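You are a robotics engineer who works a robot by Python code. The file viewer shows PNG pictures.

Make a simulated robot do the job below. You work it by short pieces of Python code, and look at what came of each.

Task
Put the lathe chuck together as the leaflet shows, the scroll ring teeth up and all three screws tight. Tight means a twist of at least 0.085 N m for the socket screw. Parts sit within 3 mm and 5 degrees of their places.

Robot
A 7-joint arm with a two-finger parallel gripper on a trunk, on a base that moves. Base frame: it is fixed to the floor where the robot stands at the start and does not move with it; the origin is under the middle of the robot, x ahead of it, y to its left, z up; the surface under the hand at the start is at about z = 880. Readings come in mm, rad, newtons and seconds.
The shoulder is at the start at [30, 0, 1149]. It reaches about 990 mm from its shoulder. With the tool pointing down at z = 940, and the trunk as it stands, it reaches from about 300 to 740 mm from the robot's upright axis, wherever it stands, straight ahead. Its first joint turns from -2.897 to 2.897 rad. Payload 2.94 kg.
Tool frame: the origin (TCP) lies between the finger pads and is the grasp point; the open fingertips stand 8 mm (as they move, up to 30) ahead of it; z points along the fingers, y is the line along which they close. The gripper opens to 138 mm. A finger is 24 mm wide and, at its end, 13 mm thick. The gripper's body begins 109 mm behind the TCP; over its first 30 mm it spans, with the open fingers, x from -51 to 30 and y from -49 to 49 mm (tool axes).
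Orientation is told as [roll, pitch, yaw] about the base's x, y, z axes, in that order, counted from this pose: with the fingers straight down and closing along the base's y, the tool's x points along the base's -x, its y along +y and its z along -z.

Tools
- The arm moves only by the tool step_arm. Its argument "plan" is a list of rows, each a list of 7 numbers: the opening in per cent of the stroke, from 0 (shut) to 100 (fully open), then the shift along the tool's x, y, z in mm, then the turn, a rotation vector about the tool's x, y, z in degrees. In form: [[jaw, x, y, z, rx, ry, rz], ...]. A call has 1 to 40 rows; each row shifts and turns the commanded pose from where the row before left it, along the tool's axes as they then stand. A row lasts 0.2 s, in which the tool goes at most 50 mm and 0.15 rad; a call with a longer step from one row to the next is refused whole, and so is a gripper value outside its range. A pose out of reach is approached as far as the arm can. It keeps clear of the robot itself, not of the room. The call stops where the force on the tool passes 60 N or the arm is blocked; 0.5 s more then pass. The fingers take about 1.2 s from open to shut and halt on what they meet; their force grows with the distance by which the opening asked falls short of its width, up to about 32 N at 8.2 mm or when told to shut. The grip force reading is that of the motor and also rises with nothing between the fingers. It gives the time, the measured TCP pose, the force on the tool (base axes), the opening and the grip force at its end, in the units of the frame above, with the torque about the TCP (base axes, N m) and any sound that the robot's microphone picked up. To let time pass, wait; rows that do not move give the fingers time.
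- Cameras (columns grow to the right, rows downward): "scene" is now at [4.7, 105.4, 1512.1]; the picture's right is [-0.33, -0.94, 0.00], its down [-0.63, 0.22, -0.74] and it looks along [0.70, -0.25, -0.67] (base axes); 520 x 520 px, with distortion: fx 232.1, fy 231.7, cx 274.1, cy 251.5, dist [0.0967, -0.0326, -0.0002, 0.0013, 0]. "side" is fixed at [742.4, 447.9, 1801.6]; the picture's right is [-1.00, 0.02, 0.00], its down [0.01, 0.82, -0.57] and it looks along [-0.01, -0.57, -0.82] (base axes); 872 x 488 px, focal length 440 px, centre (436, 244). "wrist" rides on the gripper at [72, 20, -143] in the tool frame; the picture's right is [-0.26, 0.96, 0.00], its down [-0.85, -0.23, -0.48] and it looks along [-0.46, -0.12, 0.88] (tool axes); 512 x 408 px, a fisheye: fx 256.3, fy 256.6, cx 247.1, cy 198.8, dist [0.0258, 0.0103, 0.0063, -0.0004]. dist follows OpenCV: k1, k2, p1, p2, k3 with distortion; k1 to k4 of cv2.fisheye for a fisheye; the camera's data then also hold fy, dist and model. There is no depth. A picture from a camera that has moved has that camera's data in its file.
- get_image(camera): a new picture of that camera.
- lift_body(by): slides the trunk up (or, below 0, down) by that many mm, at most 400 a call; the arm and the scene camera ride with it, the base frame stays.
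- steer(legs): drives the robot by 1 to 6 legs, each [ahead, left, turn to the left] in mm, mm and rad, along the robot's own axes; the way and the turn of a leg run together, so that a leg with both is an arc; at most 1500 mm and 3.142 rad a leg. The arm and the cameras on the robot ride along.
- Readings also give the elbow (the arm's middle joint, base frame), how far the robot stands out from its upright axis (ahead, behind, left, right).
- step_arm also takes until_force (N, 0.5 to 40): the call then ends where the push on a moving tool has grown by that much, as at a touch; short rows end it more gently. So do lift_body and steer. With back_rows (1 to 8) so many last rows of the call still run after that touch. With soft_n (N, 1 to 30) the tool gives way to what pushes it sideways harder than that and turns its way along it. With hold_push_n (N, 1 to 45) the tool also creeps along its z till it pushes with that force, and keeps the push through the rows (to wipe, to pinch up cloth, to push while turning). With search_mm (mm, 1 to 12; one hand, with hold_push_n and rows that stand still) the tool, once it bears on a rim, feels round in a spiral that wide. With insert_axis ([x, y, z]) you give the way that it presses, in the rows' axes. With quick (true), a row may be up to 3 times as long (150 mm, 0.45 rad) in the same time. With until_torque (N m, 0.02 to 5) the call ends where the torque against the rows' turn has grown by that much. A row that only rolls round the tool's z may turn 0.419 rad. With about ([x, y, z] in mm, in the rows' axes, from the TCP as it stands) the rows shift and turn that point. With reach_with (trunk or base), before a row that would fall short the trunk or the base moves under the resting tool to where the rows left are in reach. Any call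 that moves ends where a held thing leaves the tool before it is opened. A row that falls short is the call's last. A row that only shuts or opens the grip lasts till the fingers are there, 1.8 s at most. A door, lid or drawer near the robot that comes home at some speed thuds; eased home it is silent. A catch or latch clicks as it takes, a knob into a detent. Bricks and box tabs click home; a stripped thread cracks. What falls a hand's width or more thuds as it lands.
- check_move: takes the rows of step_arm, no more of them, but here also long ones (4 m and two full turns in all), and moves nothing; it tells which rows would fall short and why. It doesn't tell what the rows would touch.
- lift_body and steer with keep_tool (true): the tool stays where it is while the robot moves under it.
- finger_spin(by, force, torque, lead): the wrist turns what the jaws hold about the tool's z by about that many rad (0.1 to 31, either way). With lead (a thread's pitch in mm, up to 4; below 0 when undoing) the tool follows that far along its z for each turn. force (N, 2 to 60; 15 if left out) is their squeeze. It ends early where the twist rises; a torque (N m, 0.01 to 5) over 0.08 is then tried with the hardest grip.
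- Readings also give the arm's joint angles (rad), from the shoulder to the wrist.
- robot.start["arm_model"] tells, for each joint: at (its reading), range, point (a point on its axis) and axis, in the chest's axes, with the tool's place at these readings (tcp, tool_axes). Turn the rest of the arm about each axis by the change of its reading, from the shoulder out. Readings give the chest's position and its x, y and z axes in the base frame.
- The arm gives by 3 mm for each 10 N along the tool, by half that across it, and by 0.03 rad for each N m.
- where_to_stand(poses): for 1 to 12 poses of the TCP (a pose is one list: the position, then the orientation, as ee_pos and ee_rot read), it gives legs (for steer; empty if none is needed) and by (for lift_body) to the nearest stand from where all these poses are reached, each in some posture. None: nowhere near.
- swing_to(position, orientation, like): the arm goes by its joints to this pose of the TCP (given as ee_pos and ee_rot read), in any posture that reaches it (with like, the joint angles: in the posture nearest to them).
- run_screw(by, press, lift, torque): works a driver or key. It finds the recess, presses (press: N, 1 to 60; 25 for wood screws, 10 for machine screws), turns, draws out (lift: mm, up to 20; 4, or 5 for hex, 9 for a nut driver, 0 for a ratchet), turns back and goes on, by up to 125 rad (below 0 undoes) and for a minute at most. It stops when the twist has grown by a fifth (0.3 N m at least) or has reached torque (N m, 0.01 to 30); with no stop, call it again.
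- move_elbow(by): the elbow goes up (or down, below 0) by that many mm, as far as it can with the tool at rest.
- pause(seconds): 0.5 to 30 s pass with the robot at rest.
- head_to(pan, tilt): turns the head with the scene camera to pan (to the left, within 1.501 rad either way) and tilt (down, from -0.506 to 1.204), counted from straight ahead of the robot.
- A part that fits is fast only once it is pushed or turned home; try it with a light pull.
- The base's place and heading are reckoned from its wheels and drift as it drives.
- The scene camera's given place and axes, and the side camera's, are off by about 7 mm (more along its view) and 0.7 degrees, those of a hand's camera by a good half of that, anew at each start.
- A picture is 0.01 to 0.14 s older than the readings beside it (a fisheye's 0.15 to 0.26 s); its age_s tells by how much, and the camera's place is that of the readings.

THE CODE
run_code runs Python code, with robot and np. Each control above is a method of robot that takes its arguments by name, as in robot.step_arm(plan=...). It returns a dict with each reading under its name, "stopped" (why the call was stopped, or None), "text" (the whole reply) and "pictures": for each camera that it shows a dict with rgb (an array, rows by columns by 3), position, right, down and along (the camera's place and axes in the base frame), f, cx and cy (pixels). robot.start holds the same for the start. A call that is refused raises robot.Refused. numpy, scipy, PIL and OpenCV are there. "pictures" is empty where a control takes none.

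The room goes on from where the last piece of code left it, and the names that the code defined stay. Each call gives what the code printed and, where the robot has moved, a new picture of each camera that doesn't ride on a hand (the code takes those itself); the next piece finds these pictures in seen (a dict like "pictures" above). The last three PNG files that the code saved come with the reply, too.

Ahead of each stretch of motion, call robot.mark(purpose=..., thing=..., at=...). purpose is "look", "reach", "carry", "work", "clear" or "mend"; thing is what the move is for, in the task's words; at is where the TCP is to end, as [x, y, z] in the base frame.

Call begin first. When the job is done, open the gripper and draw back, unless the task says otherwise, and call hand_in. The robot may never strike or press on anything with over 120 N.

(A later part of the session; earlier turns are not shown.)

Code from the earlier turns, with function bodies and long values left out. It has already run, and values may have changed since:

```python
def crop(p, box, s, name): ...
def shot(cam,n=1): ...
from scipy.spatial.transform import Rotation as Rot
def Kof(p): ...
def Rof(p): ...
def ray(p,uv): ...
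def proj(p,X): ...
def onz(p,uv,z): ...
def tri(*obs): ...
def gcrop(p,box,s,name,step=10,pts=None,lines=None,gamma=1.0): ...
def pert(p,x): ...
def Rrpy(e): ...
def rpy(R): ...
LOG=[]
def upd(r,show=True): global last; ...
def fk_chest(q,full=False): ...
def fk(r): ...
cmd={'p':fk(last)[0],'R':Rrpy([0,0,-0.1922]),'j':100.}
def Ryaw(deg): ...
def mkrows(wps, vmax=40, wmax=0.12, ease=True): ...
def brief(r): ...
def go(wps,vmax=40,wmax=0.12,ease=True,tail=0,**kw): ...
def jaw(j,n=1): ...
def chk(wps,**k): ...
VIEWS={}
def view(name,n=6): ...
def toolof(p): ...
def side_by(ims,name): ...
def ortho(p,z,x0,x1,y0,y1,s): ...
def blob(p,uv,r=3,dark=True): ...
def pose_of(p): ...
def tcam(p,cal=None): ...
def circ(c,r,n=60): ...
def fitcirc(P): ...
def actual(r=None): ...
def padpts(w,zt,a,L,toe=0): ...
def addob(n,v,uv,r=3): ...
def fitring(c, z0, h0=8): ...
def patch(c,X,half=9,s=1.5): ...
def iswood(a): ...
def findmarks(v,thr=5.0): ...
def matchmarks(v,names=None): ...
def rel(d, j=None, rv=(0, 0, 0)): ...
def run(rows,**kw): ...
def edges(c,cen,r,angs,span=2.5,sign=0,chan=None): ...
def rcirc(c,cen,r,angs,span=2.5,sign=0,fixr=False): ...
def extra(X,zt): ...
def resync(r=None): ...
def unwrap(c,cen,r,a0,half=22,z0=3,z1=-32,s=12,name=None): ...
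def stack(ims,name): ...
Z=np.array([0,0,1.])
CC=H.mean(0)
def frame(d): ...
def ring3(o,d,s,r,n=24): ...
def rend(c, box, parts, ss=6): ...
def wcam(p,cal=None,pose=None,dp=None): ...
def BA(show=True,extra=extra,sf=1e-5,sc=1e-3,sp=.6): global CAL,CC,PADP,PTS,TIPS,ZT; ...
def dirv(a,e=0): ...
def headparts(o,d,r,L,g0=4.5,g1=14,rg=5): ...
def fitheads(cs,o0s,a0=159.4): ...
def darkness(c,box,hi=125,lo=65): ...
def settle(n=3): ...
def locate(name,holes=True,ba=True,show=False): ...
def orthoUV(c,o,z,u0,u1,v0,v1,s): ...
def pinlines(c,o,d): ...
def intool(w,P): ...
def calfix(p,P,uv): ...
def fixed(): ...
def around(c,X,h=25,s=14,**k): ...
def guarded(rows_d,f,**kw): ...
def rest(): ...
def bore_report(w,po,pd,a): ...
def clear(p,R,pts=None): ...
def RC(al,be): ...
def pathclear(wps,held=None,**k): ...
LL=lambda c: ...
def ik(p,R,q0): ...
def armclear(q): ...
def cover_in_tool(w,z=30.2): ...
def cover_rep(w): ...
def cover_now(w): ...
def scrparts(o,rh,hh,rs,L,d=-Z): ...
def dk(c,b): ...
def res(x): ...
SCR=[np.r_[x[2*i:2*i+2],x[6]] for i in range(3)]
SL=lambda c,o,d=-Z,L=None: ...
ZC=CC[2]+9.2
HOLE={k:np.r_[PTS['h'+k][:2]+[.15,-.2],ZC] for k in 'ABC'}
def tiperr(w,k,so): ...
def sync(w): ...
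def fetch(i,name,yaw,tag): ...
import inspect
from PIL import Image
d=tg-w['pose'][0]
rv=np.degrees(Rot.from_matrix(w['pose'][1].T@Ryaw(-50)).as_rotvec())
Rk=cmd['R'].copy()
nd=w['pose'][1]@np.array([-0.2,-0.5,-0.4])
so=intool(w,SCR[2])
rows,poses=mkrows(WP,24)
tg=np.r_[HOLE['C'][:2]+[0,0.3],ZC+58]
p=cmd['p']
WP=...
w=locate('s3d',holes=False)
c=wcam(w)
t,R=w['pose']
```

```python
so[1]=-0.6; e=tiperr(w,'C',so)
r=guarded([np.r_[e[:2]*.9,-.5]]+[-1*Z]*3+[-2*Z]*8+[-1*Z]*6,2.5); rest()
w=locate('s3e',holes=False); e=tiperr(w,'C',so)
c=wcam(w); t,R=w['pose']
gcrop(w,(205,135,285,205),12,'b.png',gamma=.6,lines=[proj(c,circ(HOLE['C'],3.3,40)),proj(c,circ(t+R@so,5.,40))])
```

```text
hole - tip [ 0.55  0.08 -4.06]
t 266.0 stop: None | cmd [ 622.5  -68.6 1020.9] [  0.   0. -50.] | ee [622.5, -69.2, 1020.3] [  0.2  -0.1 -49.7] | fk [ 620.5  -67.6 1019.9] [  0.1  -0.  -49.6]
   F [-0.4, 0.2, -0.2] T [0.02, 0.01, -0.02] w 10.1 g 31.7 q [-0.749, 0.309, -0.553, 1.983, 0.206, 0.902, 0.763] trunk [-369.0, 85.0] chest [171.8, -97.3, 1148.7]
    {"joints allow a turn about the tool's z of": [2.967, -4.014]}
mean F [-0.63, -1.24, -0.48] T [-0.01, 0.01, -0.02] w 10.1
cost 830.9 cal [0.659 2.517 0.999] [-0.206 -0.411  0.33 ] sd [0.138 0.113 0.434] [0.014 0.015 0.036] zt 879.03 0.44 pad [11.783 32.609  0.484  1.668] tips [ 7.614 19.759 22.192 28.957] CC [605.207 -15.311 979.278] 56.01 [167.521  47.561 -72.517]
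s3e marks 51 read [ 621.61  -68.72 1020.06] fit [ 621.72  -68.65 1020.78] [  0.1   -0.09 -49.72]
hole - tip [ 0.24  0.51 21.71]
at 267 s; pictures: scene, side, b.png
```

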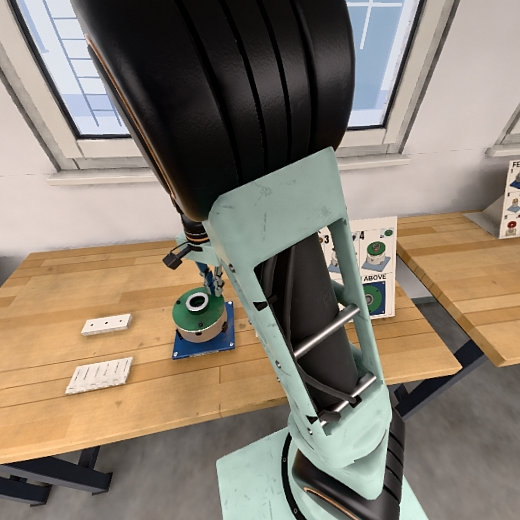

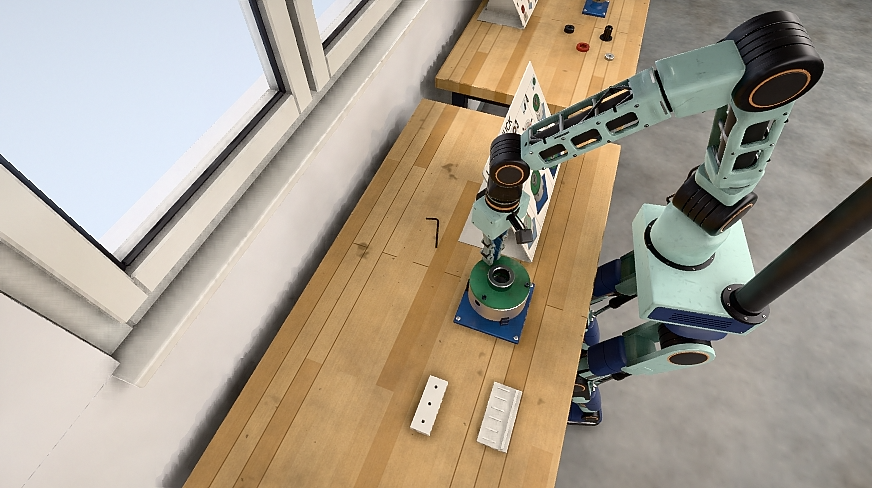

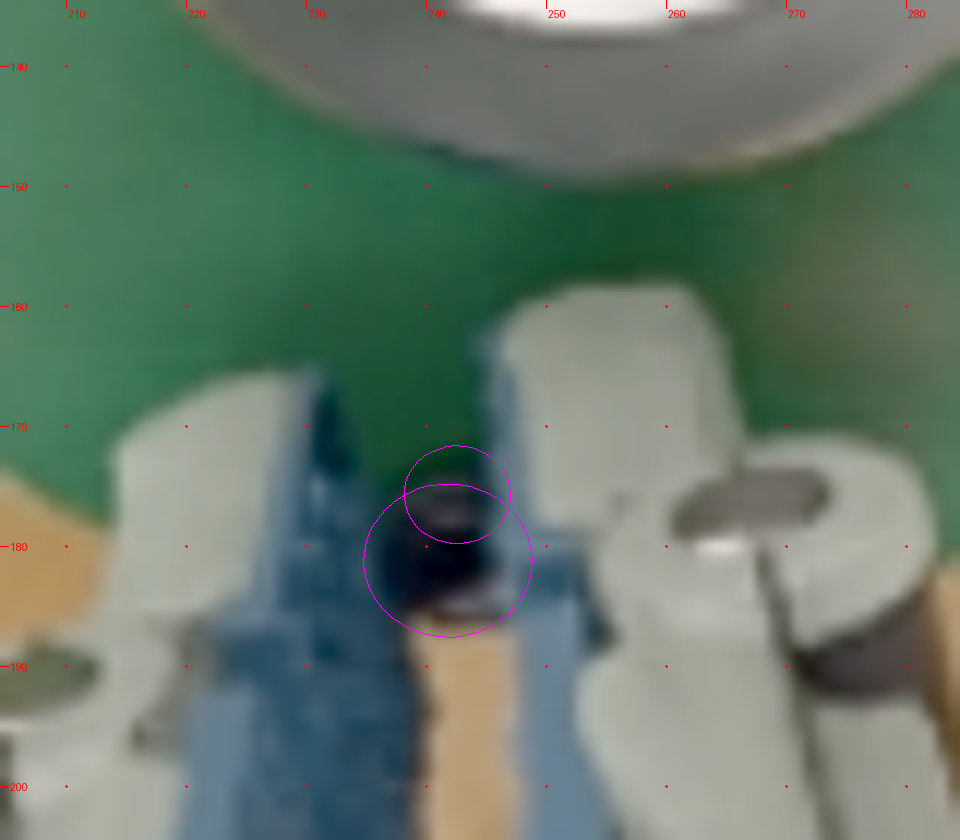

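```python
i=[k for k,L in enumerate(LOG) if 'fingers rolled' in L]
def pr(L): print(L['time_s'],L['ee_pos'],L['wrist_force'],L.get('mean force'),L['wrist_torque'],'w',L['width'],L['stopped'],None if 'cmd' not in L else L['cmd']['p'].round(1),[ (k,L[k]) for k in L if 'sound' in k or 'heard' in k])
for k in i+[len(LOG)-1]:
    for L in LOG[k-7:k+1]: pr(L)
    print()
V=[v for k,v in globals().items() if isinstance(v,dict) and 's3e' in v][0]
print(list(V.keys())[-22:])
for k in list(V.keys())[-20:]: print(k,V[k]['pose'][0].round(2) if 'pose' in V[k] else None)
```

```text
111.3 [745.1, 180.3, 933.8] [0.0, 0.0, 0.5] [-0.03, -0.17, 0.04] [-0.01, 0.03, 0.02] w 10.2 None [744.  183.6 933.4] []
115.4 [550.7, -4.4, 1047.1] [1.0, -0.3, -0.4] [0.04, 0.11, 0.04] [0.01, 0.0, 0.04] w 10.2 None [ 550.6   -3.4 1047.4] []
116.5 [552.3, -3.5, 1044.4] [0.1, 0.6, 0.1] [0.6, 0.06, -0.18] [0.0, 0.01, 0.0] w 10.2 None [ 550.7   -1.8 1044.6] []
119.8 [551.8, -3.5, 1023.8] [-0.7, 0.0, -1.0] None [-0.02, -0.04, 0.02] w 10.2 None [ 549.8   -2.1 1024.6] []
120.3 [551.7, -3.5, 1023.9] [-0.5, 0.1, 0.2] [-0.19, 0.01, -0.15] [0.02, 0.01, 0.01] w 10.2 None None []
121.8 [550.6, -3.9, 1021.6] [0.6, 0.2, -0.1] None [0.0, 0.03, 0.01] w 9.5 stopped in row 5: the force on the tool changed by as much as was asked; the commanded pose now lies on the row's line, as far along as the tool got [ 549.4   -1.9 1021.9] []
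122.3 [550.7, -3.9, 1021.6] [-0.1, 0.3, -0.3] [-0.04, -0.2, -0.04] [0.03, 0.02, 0.03] w 9.5 None None []
180.4 [551.6, -2.7, 1018.1] [-0.3, 0.1, 1.1] [-0.07, 0.17, 0.15] [0.02, 0.0, 0.0] w 15.9 the twist at the wrist rose to the torque asked for None []

185.2 [758.3, 216.5, 933.4] [0.4, -0.8, -1.5] [-0.19, 0.01, -0.27] [0.0, 0.01, 0.01] w 18.2 None [756.  218.  933.9] []
186.2 [758.3, 216.5, 933.4] [0.5, 0.1, 0.0] [0.07, -0.12, -0.04] [0.0, 0.01, -0.03] w 9.6 None [756.  218.  933.9] []
189.7 [644.0, 24.4, 1045.9] [-0.8, 0.4, 0.1] [0.1, -0.04, 0.26] [0.01, 0.02, 0.02] w 9.6 None [ 642.    27.3 1046.4] []
190.6 [643.5, 25.4, 1044.6] [0.6, -0.4, -0.4] [0.13, 0.08, -0.51] [-0.04, 0.0, -0.02] w 9.6 None [ 641.7   28.  1044.6] []
194.5 [644.7, 26.0, 1022.6] [0.2, -0.2, -0.4] None [0.01, -0.03, -0.01] w 8.8 stopped in row 17: the force on the tool changed by as much as was asked; the commanded pose now lies on the row's line, as far along as the tool got [ 642.3   28.1 1023.2] []
195.0 [644.7, 26.0, 1022.6] [0.1, 0.4, 0.1] [0.15, -0.38, 0.15] [0.02, 0.01, -0.03] w 8.8 None None []
195.4 [644.7, 26.0, 1022.6] [0.9, -0.3, 2.1] None [-0.02, 0.04, 0.02] w 8.8 None [ 641.6   27.9 1022.6] []
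250.9 [643.5, 26.8, 1018.5] [0.6, 0.8, 0.1] [0.21, 0.0, 0.47] [-0.02, 0.0, 0.01] w 14.8 the twist at the wrist rose to the torque asked for None []

195.4 [644.7, 26.0, 1022.6] [0.9, -0.3, 2.1] None [-0.02, 0.04, 0.02] w 8.8 None [ 641.6   27.9 1022.6] []
250.9 [643.5, 26.8, 1018.5] [0.6, 0.8, 0.1] [0.21, 0.0, 0.47] [-0.02, 0.0, 0.01] w 14.8 the twist at the wrist rose to the torque asked for None []
254.4 [769.4, 249.1, 946.8] [-0.4, -0.5, 0.0] [0.12, 0.02, 0.04] [0.0, -0.01, 0.01] w 22.1 None [770.7 248.7 945. ] []
255.7 [769.8, 250.1, 933.9] [0.0, 0.6, -0.2] [-0.01, -0.07, 0.18] [0.02, 0.02, -0.02] w 17.8 None [773.1 248.8 931.7] []
257.2 [769.8, 250.0, 934.0] [0.4, 1.2, -0.6] [0.19, 0.06, 0.07] [-0.02, 0.04, -0.04] w 10.1 None [772.8 248.3 932.1] []
262.1 [622.8, -68.9, 1047.1] [-0.6, -0.2, 0.2] [-0.02, -0.23, -0.21] [-0.01, -0.01, 0.02] w 10.1 None [ 622.   -68.7 1046.4] []
266.0 [622.5, -69.2, 1020.3] [-0.4, 0.2, -0.2] None [0.02, 0.01, -0.02] w 10.1 None [ 622.5  -68.6 1020.9] []
266.5 [622.5, -69.2, 1020.3] [-0.9, -0.8, -0.4] [-0.63, -1.24, -0.48] [-0.01, 0.01, -0.02] w 10.1 None None []

['w38', 'w39', 'w40', 'w41', 'w42', 'w43', 'w44', 'w45', 'w46', 'w47', 'w48', 'w49a', 'w49b', 'w50', 'w51', 'w52', 's2done', 's3a', 's3b', 's3c', 's3d', 's3e']
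w40 [ 606.25  -16.09 1019.8 ]
w41 [745.81 179.24 943.84]
w42 [744.71 181.52 933.15]
w43 [744.71 181.52 933.25]
w44 [ 550.38   -4.95 1047.3 ]
w45 [ 551.45   -3.05 1044.23]
w46 [ 551.04   -3.64 1024.26]
w47 [ 550.62   -3.36 1021.37]
w48 [ 550.64   -3.31 1018.13]
w49a [759.59 212.39 942.57]
w49b [757.86 215.52 933.31]
w50 [ 643.42   24.93 1046.26]
w51 [ 642.52   25.71 1044.02]
w52 [ 643.91   26.   1022.31]
s2done [ 643.42   25.92 1018.32]
s3a [768.34 248.73 946.77]
s3b [770.96 249.75 932.96]
s3c [771.01 249.74 933.01]
s3d [ 621.41  -68.2  1046.53]
s3e [ 621.72  -68.65 1020.78]
at 267 s; pictures: none, as the robot has not moved
```

```python
from PIL import ImageDraw
names=['w43','w45','w46','w47','w49b','w51','w52','s2done','s3c','s3d','s3e','w48']
S=12; bx=(228,158,256,194)
im=Image.new('RGB',(4*28*S,3*36*S))
for k,n in enumerate(names):
    a=(255*(VIEWS[n]['rgb']/255.)**.5).astype(np.uint8)
    t=Image.fromarray(a).crop(bx).resize((28*S,36*S),Image.BICUBIC); dr=ImageDraw.Draw(t); dr.text((4,4),n,fill=(255,0,0))
    for v in (170,175,180,185): dr.line([(0,(v-bx[1]+.5)*S),(40,(v-bx[1]+.5)*S)],fill=(255,0,0)); dr.line([(28*S-40,(v-bx[1]+.5)*S),(28*S,(v-bx[1]+.5)*S)],fill=(255,0,0))
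    im.paste(t,((k%4)*28*S,(k//4)*36*S))
    g=VIEWS[n]['rgb'].astype(float)[168:191,241:244].mean(1)
    print(n,g[:,1].round().astype(int))
im.save('a.png')
```

```text
w43 [117  89  70  53  42  36  33  21   7   1   0   1   0   1   0   2   5  11
  32  74 103 107 110]
w45 [81 76 76 37 17 18 20 23  9  1  1  2  2  1  1  1  5 15 27 34 37 37 38]
w46 [36 41 64 32 12 10 13 24 10  1  1  2  2  1  0  1  4 11 19 16 13 16 18]
w47 [31 32 30 21 14 12 10 10  4  3  4  5  4  3  1  1  2  7  9  9  8  7  9]
w49b [ 94  35  73  68  54  48  46  34  27  14   2   3   3   1   3  22  45  32
  60  94 117 120 118]
w51 [ 82  91  95  49  21  19  18  11   4   1   1   1   1   1   2  17  31  16
  60 101 127 135 132]
w52 [44 40 23 17 18 14  5  1  1  1  2  2  1  1  2  3 13 30 37 41 46 63 97]
s2done [18 19 18 17 14 13 10  7  4  3  2  2  2  2  1  2  5  7 19 25 27 29 30]
s3c [111 107  96  91  62  29  29  45  18   3   1   0   0   1   1   2  10  28
  23  71 118 128 127]
s3d [ 84  82  88  74  43  16  19  36  17  17  19   3   1   1   1   1  12  36
  23  60  99 108 110]
s3e [ 34  34  34  31  23  16  15  21  11  17  20   3   0   1   0   2  13  35
  24  65 105 114 114]
w48 [34 35 33 21 15 23 38 22  8  2  1  2  2  1 18 51 79 32 25 28 31 33 33]
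at 267 s; pictures: a.png
```

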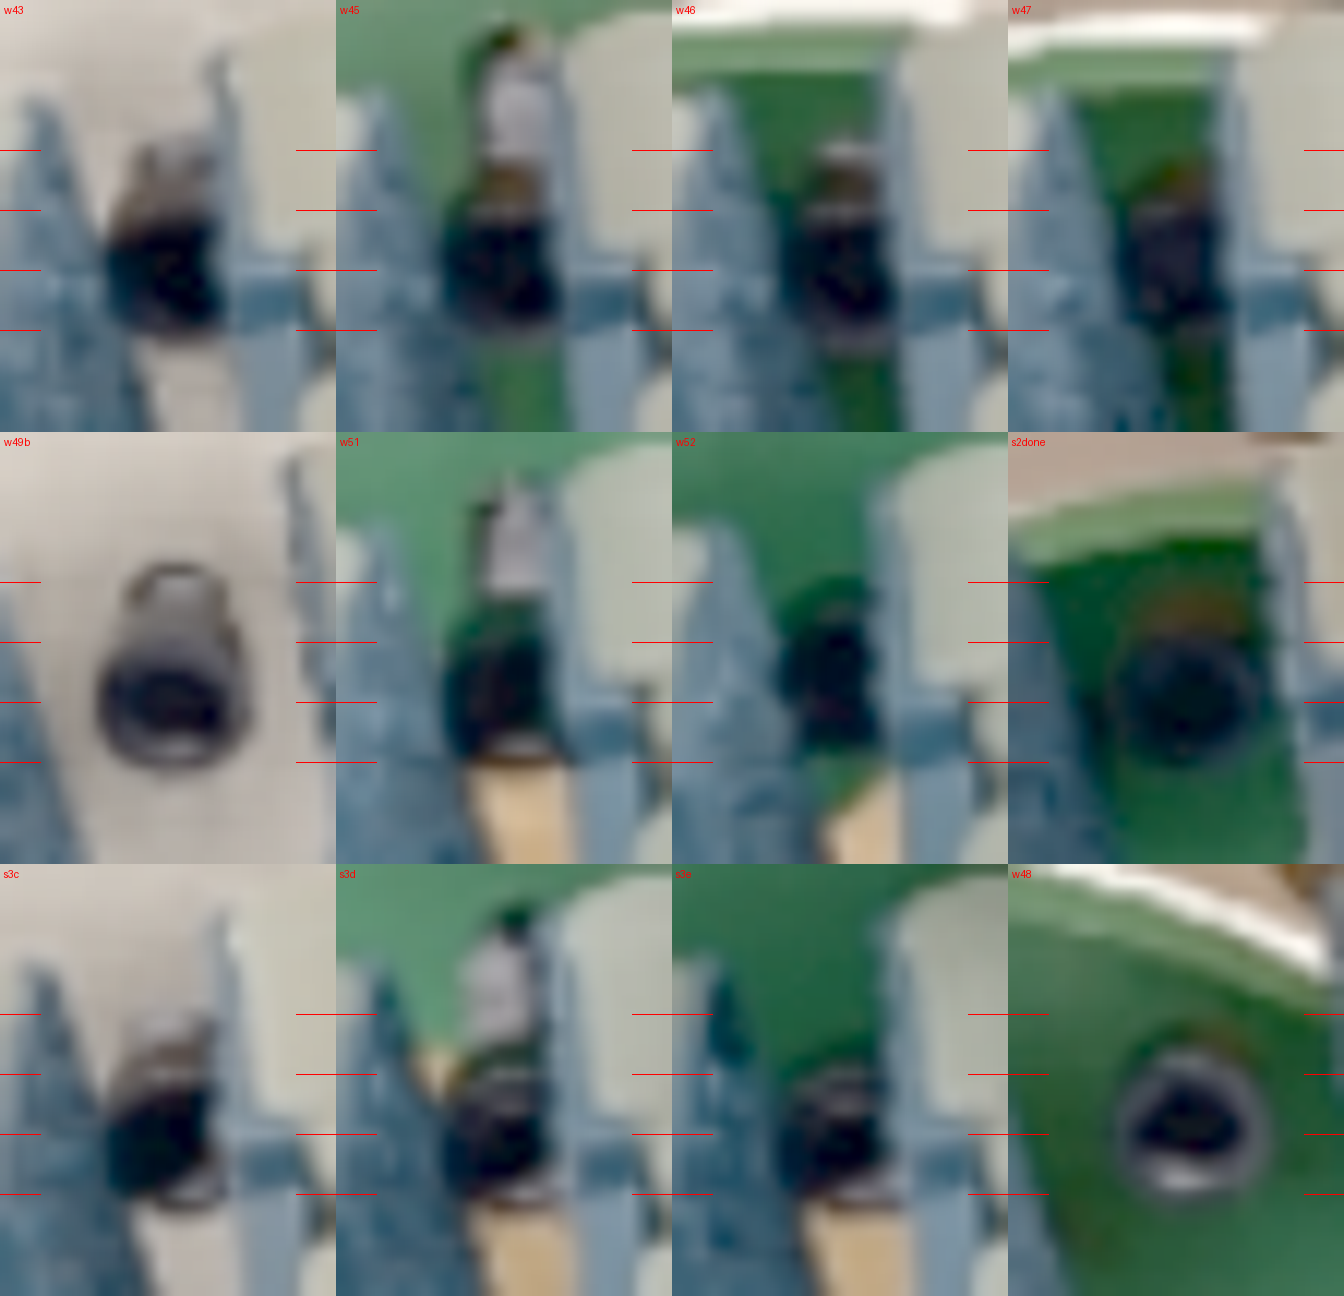

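```python
r=guarded([-.7*Z]*4,2.5); rest()
w=locate('s3f',holes=False); e=tiperr(w,'C',so)
c=wcam(w); t,R=w['pose']
gcrop(w,(205,135,285,205),12,'b.png',gamma=.6,lines=[proj(c,circ(HOLE['C']+[0,0,10],5,40))])
print(r['stopped'],HOLE['C'])
```

```text
t 267.5 stop: stopped in row 2: the force on the tool changed by as much as was asked; the commanded pose now lies on the row's line, as far along as the tool got | cmd [ 622.5  -68.6 1020.9] [  0.   0. -50.] | ee [622.5, -69.2, 1020.3] [  0.1  -0.1 -49.7] | fk [ 620.5  -68.4 1020.9] [  0.1  -0.  -49.6]
   F [-0.2, 0.5, 0.1] T [-0.01, -0.02, 0.02] w 10.1 g 31.4 q [-0.747, 0.309, -0.553, 1.983, 0.206, 0.902, 0.761] trunk [-369.0, 84.0] chest [171.9, -97.2, 1148.7]
    {"joints allow a turn about the tool's z of": [2.967, -4.014], 'stopped in row 2': "the force on the tool changed by as much as was asked; the commanded pose now lies on the row's line, as far along as the tool got"}
mean F [-0.13, 0.29, -0.29] T [0.04, 0.0, -0.04] w 10.1
cost 839.5 cal [0.661 2.513 1.005] [-0.208 -0.411  0.331] sd [0.136 0.112 0.433] [0.013 0.014 0.036] zt 879.01 0.44 pad [11.783 32.606  0.484  1.669] tips [ 7.619 19.767 22.2   28.969] CC [605.202 -15.307 979.259] 56.0 [167.521  47.56  -72.518]
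s3f marks 49 read [ 621.59  -68.75 1020.06] fit [ 621.72  -68.68 1020.78] [  0.12  -0.09 -49.7 ]
hole - tip [ 0.23  0.52 21.71]
stopped in row 2: the force on the tool changed by as much as was asked; the commanded pose now lies on the row's line, as far along as the tool got [621.999 -68.974 988.447]
at 268 s; pictures: scene, side, b.png
```

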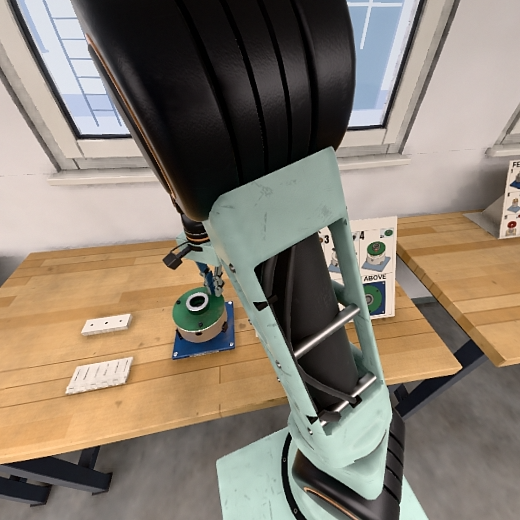

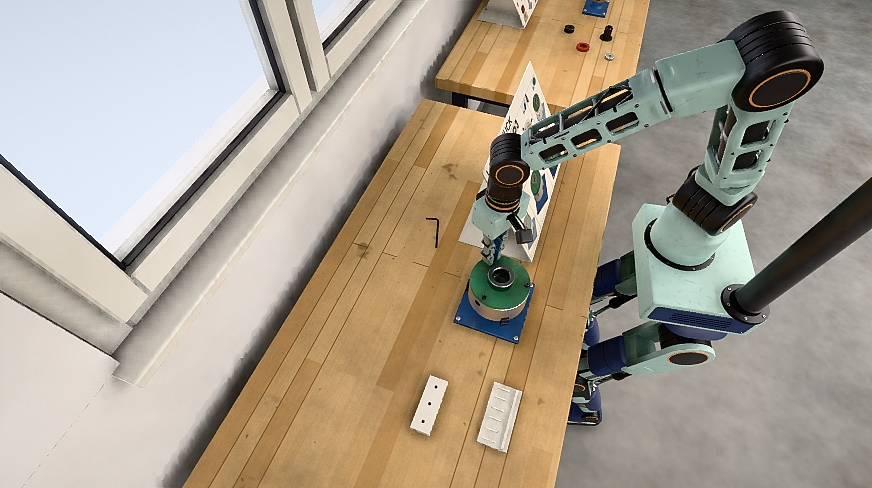

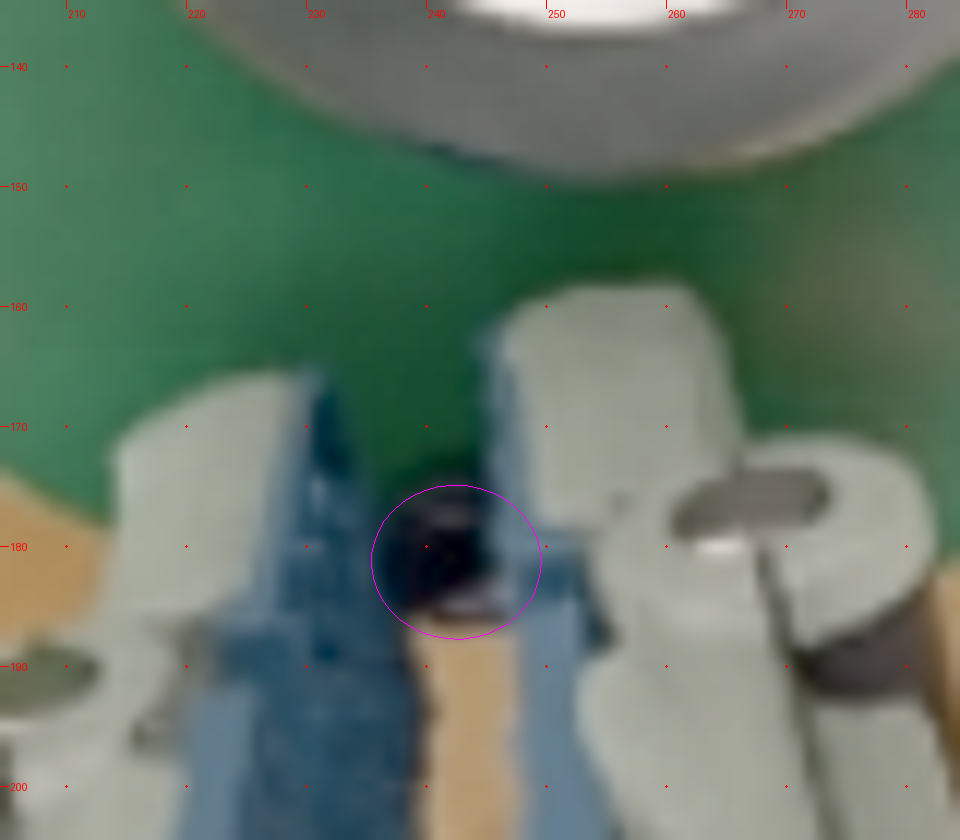

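```python
robot.mark(purpose='work',thing='third screw',at=[622.,-69.,1018.])
r=upd(robot.finger_spin(by=30,force=15,torque=0.13,lead=0.7))
w=locate('s3g',holes=False)
c=wcam(w); t,R=w['pose']
gcrop(w,(205,135,285,205),12,'b.png',gamma=.5,lines=[proj(c,circ(HOLE['C']+[0,0,6],5,40)),proj(c,circ(HOLE['C'],5,40))])
Image.fromarray(w['rgb']).resize((1024,816)).save('a.png')
```

```text
time_s: 328.1
ee_pos: [622.6, -69.5, 1018.7]
ee_rot: [-0.008, -0.002, -0.6]
wrist_force: [-0.5, -0.3, -0.2]
mean force: [-0.31, 0.29, 0.13]
wrist_torque: [0.0, -0.02, 0.0]
width: 16.1
grasp_force: 0.0
joint angles: [-0.653, 0.302, -0.438, 1.979, 0.155, 0.897, 0.543]
elbow: [331.7, -52.4, 1483.9]
trunk travel left (down, up): [-369.0, 84.0]
robot x, y, heading: [170.4, -91.1, -0.194]
stands out: [491.0, 283.0, 283.0, 283.0]
chest position: [171.9, -97.2, 1148.7]
chest axes: [[0.9815, -0.1917, 0.0], [0.1917, 0.9815, 0.0], [0.0, 0.0, 1.0]]
head pan, tilt: [-0.337, 0.733]
fingers rolled: 25.779
strokes: 11
stopped: the twist at the wrist rose to the torque asked for
cost 849.5 cal [0.649 2.498 1.   ] [-0.208 -0.412  0.327] sd [0.135 0.111 0.432] [0.013 0.014 0.035] zt 879.04 0.44 pad [11.781 32.614  0.471  1.662] tips [ 7.604 19.739 22.17  28.922] CC [605.226 -15.301 979.282] 56.0 [167.525  47.564 -72.514]
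s3g marks 51 read [ 622.45  -68.36 1018.76] fit [ 621.92  -68.83 1018.56] [ -0.41  -0.09 -34.39]
at 328 s; pictures: scene, side, b.png, a.png
```

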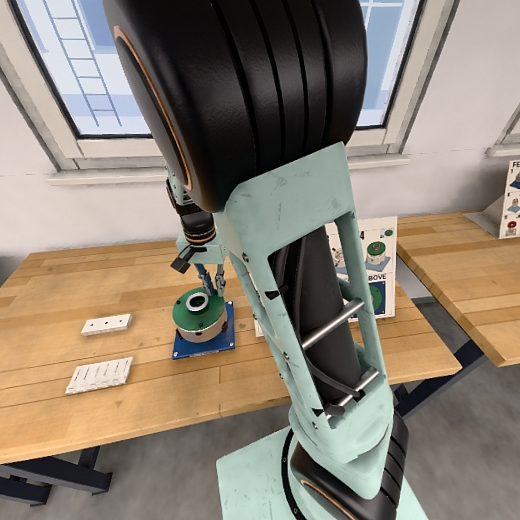

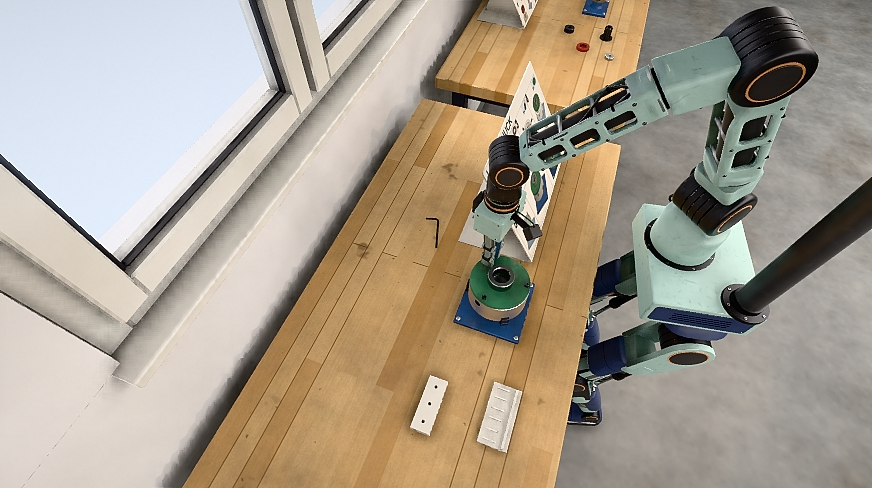

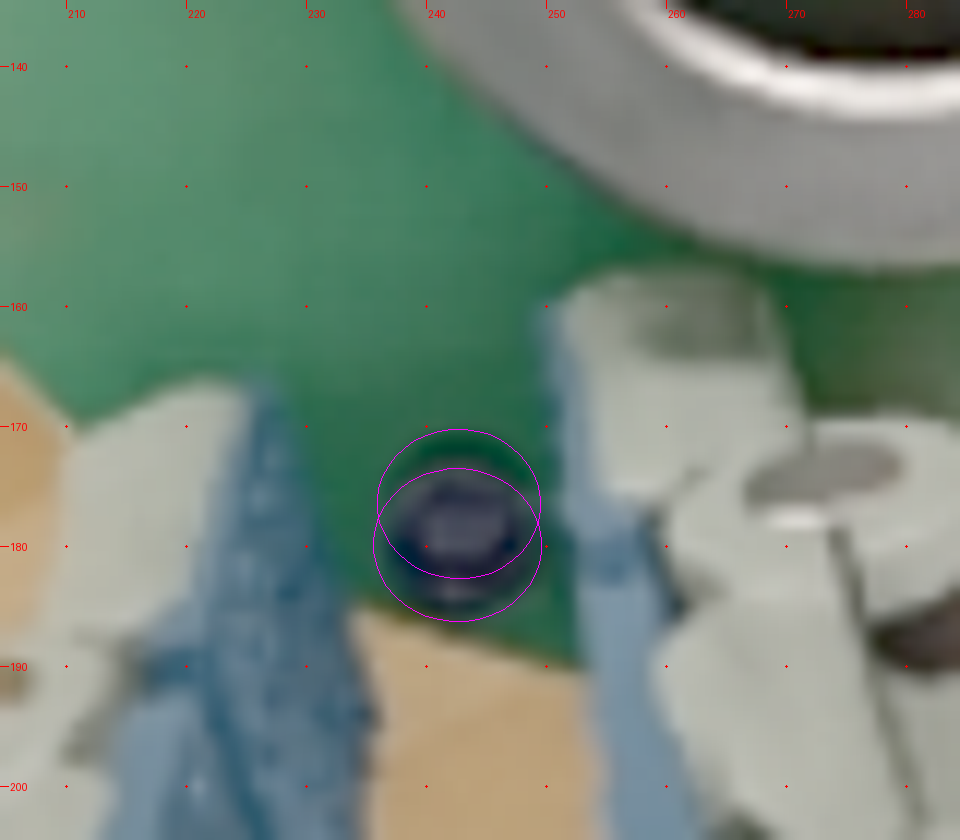

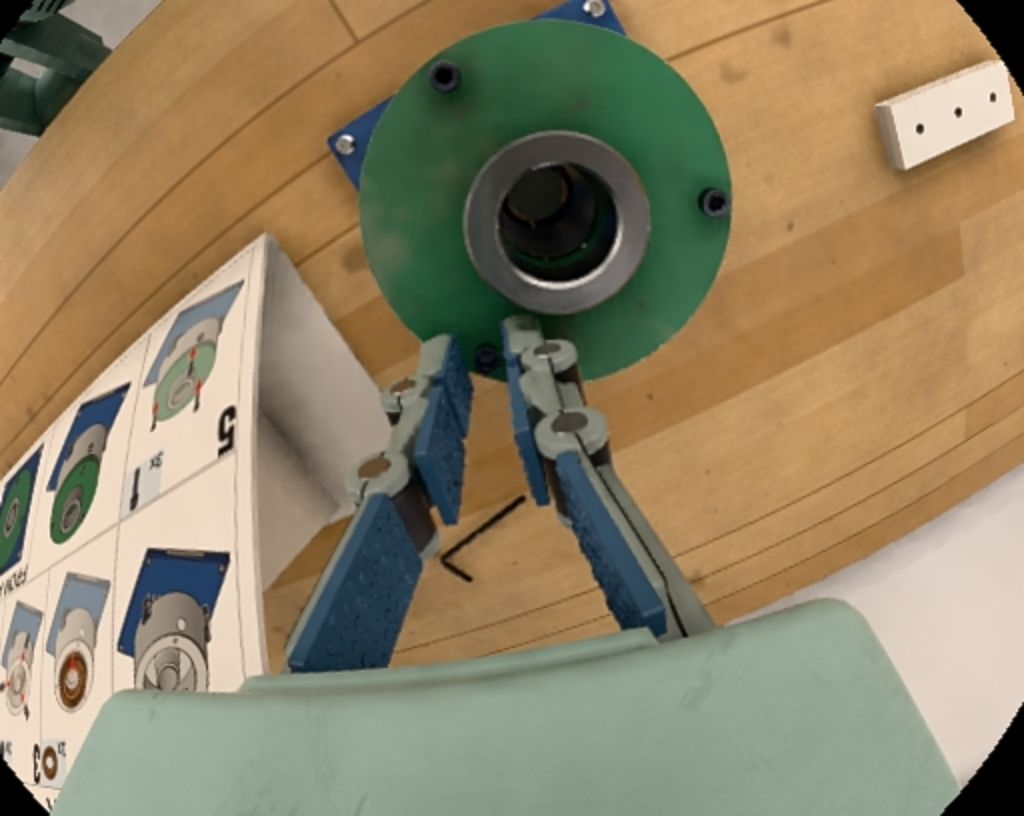

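```python
for k in range(3):
    g=robot.get_image(camera='wrist'); print([ (q,g[q]) for q in g if q not in('pictures','text')])
T=np.array([L['wrist_torque'] for L in LOG[-25:] if 'wrist_torque' in L]); print(T.mean(0),T.std(0))
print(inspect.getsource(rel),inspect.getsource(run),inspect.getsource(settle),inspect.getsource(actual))
```

```text
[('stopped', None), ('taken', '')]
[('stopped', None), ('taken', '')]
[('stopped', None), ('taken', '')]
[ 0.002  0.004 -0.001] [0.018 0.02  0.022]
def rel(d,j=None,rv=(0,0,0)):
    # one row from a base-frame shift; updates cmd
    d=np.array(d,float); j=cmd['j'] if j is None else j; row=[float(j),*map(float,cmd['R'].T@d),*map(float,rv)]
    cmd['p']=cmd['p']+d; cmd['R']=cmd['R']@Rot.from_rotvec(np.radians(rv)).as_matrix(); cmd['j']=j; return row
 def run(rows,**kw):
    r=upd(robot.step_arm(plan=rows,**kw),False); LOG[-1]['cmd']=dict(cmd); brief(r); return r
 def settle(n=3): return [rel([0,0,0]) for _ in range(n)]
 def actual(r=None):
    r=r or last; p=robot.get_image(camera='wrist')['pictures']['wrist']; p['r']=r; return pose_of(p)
at 328 s; pictures: none, as the robot has not moved
```

```python
t,R=w['pose']; cmd['p']=t.copy(); cmd['R']=R.copy(); cmd['j']=last['width']/1.38
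B=HOLE['B']
robot.mark(purpose='reach',thing='second screw',at=[float(B[0]),float(B[1]),1018.5])
p=cmd['p']
WP=[(p+[0,0,14],None,None),(p+[12,8,27],Ryaw(-28),None),([652,-28,1052],Ryaw(-3),14),(np.r_[B[:2]+[3,-6],1044],Ryaw(20),None),(np.r_[B[:2],1029],Ryaw(25),None)]
rows,poses=mkrows(WP,20)
print([min(clear(q[0],q[1]).values()) for q in poses],[(int(np.linalg.norm(q[0][:2]-CC[:2])),int(q[0][2]-29.5)) for q in poses])
go(WP,vmax=20,tail=3)
w=locate('s2chk',holes=False); d=np.r_[HOLE['B'][:2],1018.7]-w['pose'][0]; print(d)
c=wcam(w)
gcrop(w,(205,135,285,205),12,'b.png',gamma=.5,lines=[proj(c,circ(HOLE['B']+[0,0,6],5,40)),proj(c,circ(HOLE['B'],5,40))])
```

```text
[39.0, 43.0, 57.0, 69.0, 79.0, 87.0, 96.0, 109.0, 124.0, 136.0, 142.0, 144.0] [(56, 996), (55, 1008), (53, 1017), (51, 1019), (50, 1021), (49, 1022), (47, 1022), (45, 1021), (48, 1019), (52, 1015), (55, 1006), (55, 999)]
t 331.2 stop: None | cmd [ 643.    25.8 1029. ] [ 0.  0. 25.] | ee [643.9, 27.2, 1029.4] [-0.2  0.1 25.2] | fk [ 642.1   26.4 1029.3] [-0.2 -0.1 25.3]
   F [0.4, 0.7, 0.1] T [-0.02, 0.0, -0.01] w 18.8 g 0.0 q [-0.63, 0.354, -0.187, 1.838, 0.075, 0.955, -0.222] trunk [-369.0, 84.0] chest [171.9, -97.2, 1148.7]
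    {'mean force': [0.15, 0.23, -0.18], "joints allow a turn about the tool's z of": [4.014, -2.967]}
cost 863.1 cal [0.663 2.5   0.993] [-0.208 -0.413  0.326] sd [0.134 0.111 0.432] [0.013 0.014 0.035] zt 879.06 0.44 pad [11.783 32.611  0.481  1.666] tips [ 7.609 19.749 22.182 28.939] CC [605.222 -15.289 979.294] 56.0 [167.525  47.565 -72.514]
s2chk marks 82 read [ 643.12   26.55 1029.13] fit [ 643.03   26.05 1028.83] [-0.21 -0.02 25.24]
[ -0.02   -0.274 -10.135]
at 331 s; pictures: scene, side, b.png
```

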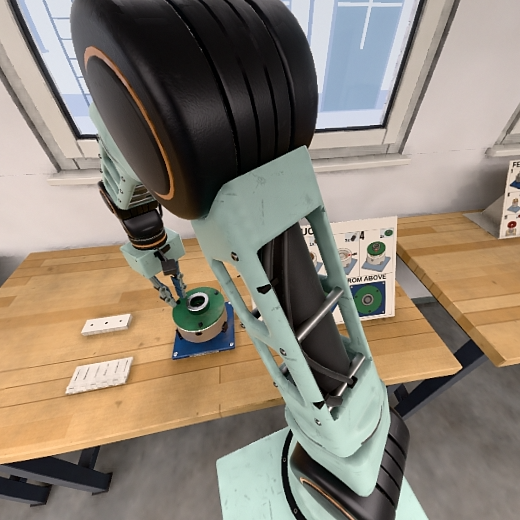

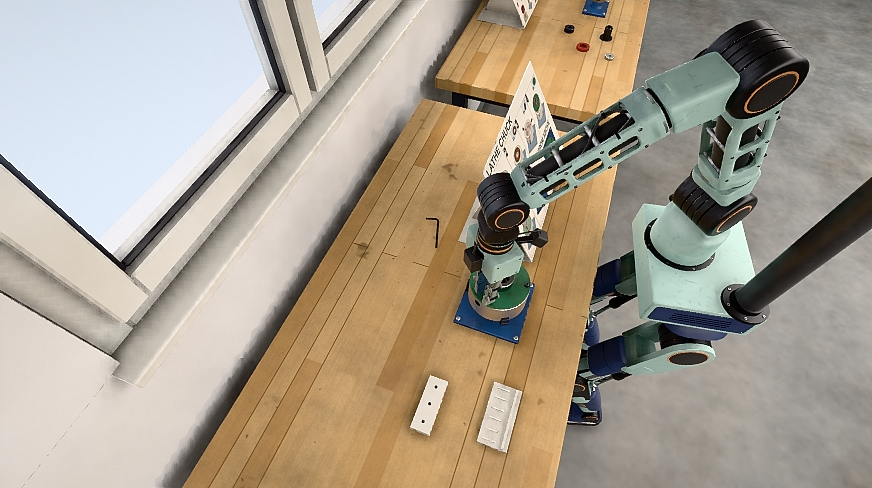

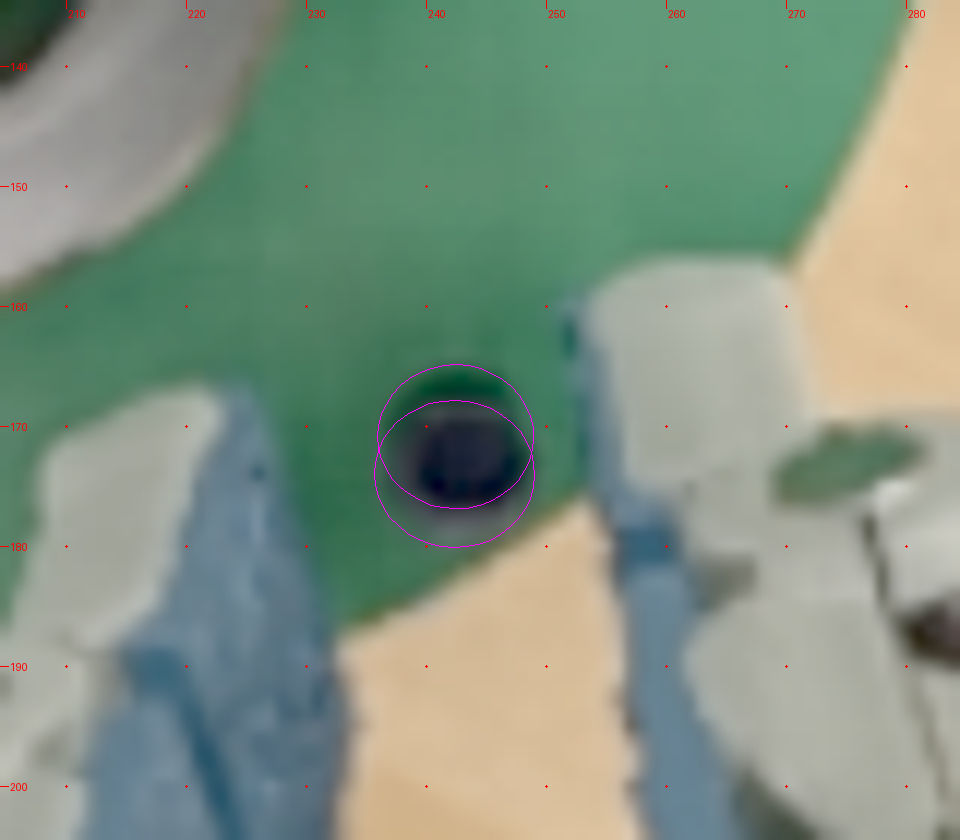

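```python
r=run([rel(d*[.7,.7,.35]),rel(d*[.3,.3,.4]),rel(d*[0,0,.25])]+settle(1)+[rel([0,0,0],0)]+settle(2))
w0=locate('s2chk2',holes=False)
assert abs(r['mean force'][2])<3 and r['width']>7
robot.mark(purpose='work',thing='second screw',at=[float(B[0]),float(B[1]),1018.6])
r=run([rel([0,0,0],rv=(0,0,2.)) for _ in range(10)],until_torque=0.16)
TT=[r['wrist_torque']]+[rest()['wrist_torque'] for _ in range(2)]
print(np.mean(TT,0))
w=locate('s2chk3',holes=False)
gcrop(w0,(220,155,270,200),16,'a.png',gamma=.5)
gcrop(w,(220,155,270,200),16,'b.png',gamma=.5)
```

```text
t 333.1 stop: None | cmd [ 643.    25.5 1018.9] [ 0.  0. 25.] | ee [643.1, 26.7, 1018.8] [-0.1 -0.1 25.2] | fk [ 642.4   27.3 1019.7] [-0.1 -0.1 25.3]
   F [0.0, 1.6, -0.6] T [0.01, -0.03, 0.0] w 10.3 g 31.9 q [-0.627, 0.368, -0.183, 1.848, 0.08, 0.93, -0.225] trunk [-369.0, 84.0] chest [172.0, -97.0, 1148.7]
    {'mean force': [-0.02, 0.84, 0.14], "joints allow a turn about the tool's z of": [4.014, -3.665]}
cost 872.3 cal [0.664 2.5   0.988] [-0.207 -0.412  0.327] sd [0.134 0.11  0.432] [0.013 0.014 0.035] zt 879.06 0.44 pad [11.783 32.613  0.483  1.666] tips [ 7.607 19.747 22.18  28.936] CC [605.218 -15.286 979.293] 56.0 [167.525  47.566 -72.513]
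s2chk2 marks 79 read [ 643.03   26.32 1018.48] fit [ 643.22   26.15 1018.78] [-0.15 -0.05 25.19]
t 335.5 stop: None | cmd [ 643.    25.5 1018.9] [0. 0. 5.] | ee [643.0, 26.3, 1018.7] [0.3 0.2 4.9] | fk [ 642.4   25.6 1019.1] [0.3 0.1 4.9]
   F [-1.4, 2.3, 0.1] T [0.04, 0.04, -0.07] w 9.4 g 31.2 q [-0.668, 0.374, -0.243, 1.847, 0.117, 0.935, 0.094] trunk [-369.0, 84.0] chest [171.9, -96.9, 1148.6]
    {"joints allow a turn about the tool's z of": [3.665, -4.014]}
mean F [-2.02, 1.63, 0.01] T [0.09, 0.02, -0.05] w 9.4
mean F [-2.08, 1.74, -0.31] T [0.06, 0.04, -0.07] w 9.4
[ 0.063  0.033 -0.063]
cost 882.3 cal [0.66  2.499 0.994] [-0.207 -0.412  0.327] sd [0.133 0.11  0.432] [0.013 0.014 0.035] zt 879.06 0.44 pad [11.783 32.613  0.479  1.664] tips [ 7.607 19.746 22.178 28.932] CC [605.213 -15.284 979.285] 56.0 [167.524  47.566 -72.514]
s2chk3 marks 85 read [ 642.82   25.84 1018.59] fit [ 643.14   25.74 1018.78] [0.32 0.15 4.9 ]
at 336 s; pictures: scene, side, a.png, b.png
```

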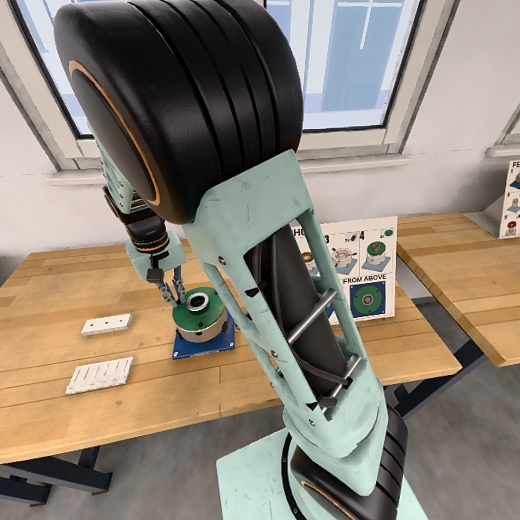

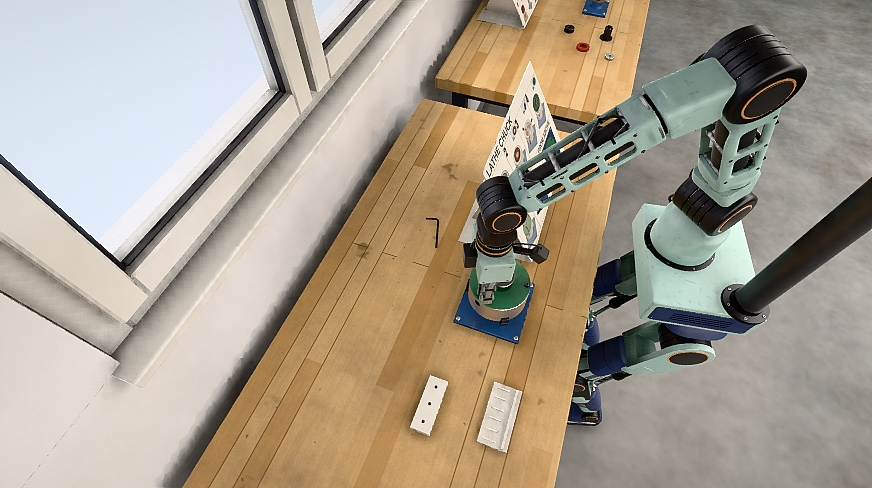

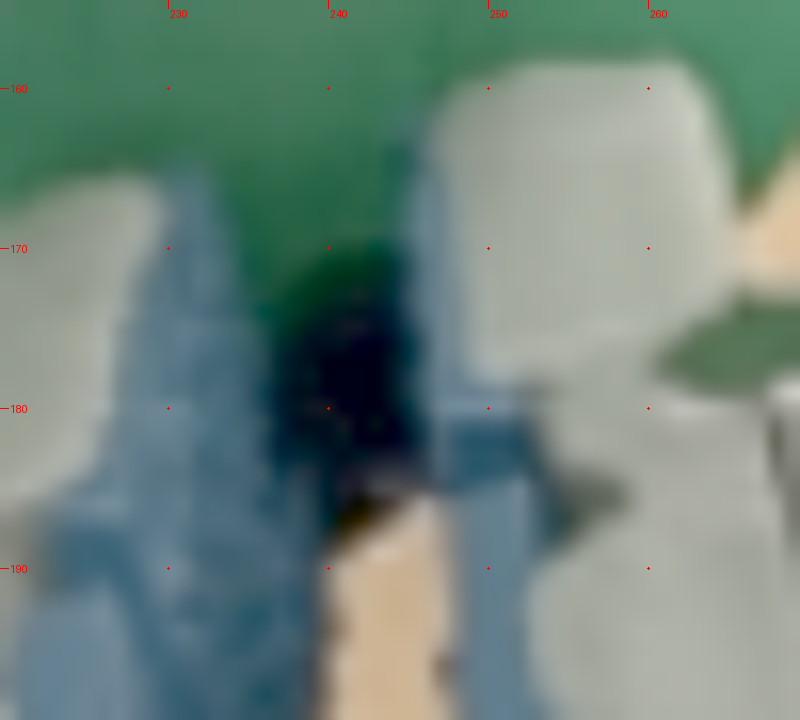

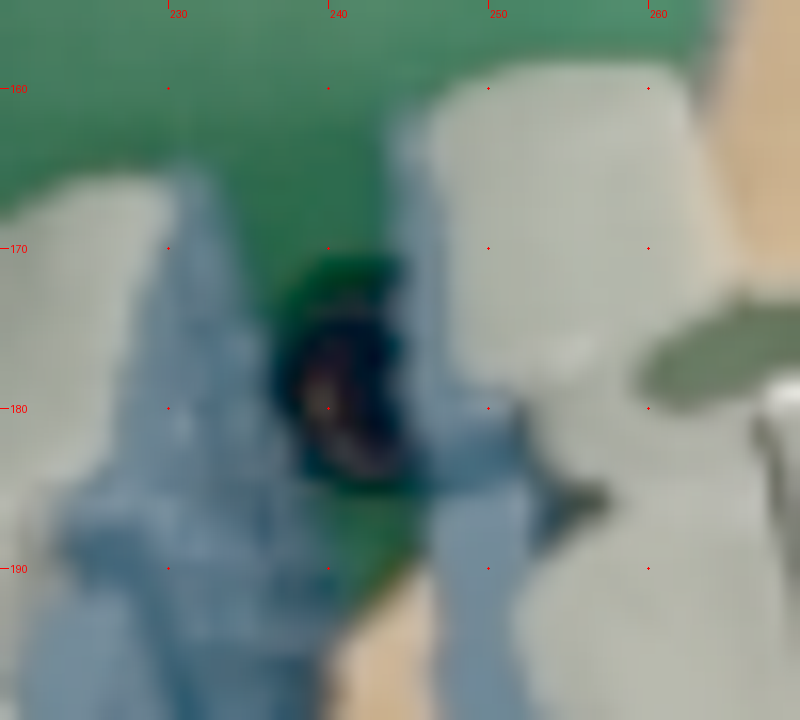

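```python
r=run([rel([0,0,0],rv=(0,0,2.)) for _ in range(16)],until_torque=0.2)
TT=[r['wrist_torque']]+[rest()['wrist_torque'] for _ in range(2)]
print(np.mean(TT,0))
w=locate('s2chk4',holes=False)
gcrop(w,(220,155,270,200),16,'b.png',gamma=.5)
```

```text
t 341.1 stop: None | cmd [ 643.    25.5 1018.9] [  0.   0. -27.] | ee [642.7, 26.5, 1018.9] [  0.2   0.2 -26.8] | fk [ 642.3   27.1 1019.6] [  0.3   0.1 -26.7]
   F [-2.3, 0.6, -0.6] T [0.02, 0.02, 0.06] w 9.9 g 31.4 q [-0.773, 0.384, -0.368, 1.848, 0.175, 0.939, 0.6] trunk [-369.0, 84.0] chest [171.4, -96.6, 1149.3]
    {"joints allow a turn about the tool's z of": [3.142, -4.538]}
mean F [-1.54, 1.98, -0.28] T [0.08, 0.01, 0.02] w 9.9
mean F [-1.82, 1.38, 0.29] T [0.06, 0.04, 0.07] w 9.9
[0.053 0.023 0.05 ]
cost 898.8 cal [0.65  2.501 1.009] [-0.207 -0.413  0.327] sd [0.133 0.11  0.431] [0.013 0.014 0.035] zt 879.05 0.44 pad [11.781 32.611  0.468  1.662] tips [ 7.605 19.739 22.171 28.92 ] CC [605.21  -15.271 979.28 ] 56.0 [167.524  47.566 -72.514]
s2chk4 marks 83 read [ 642.3   26.5 1019. ] fit [ 642.81   25.94 1018.93] [  0.17   0.16 -26.81]
at 342 s; pictures: scene, side, b.png
```

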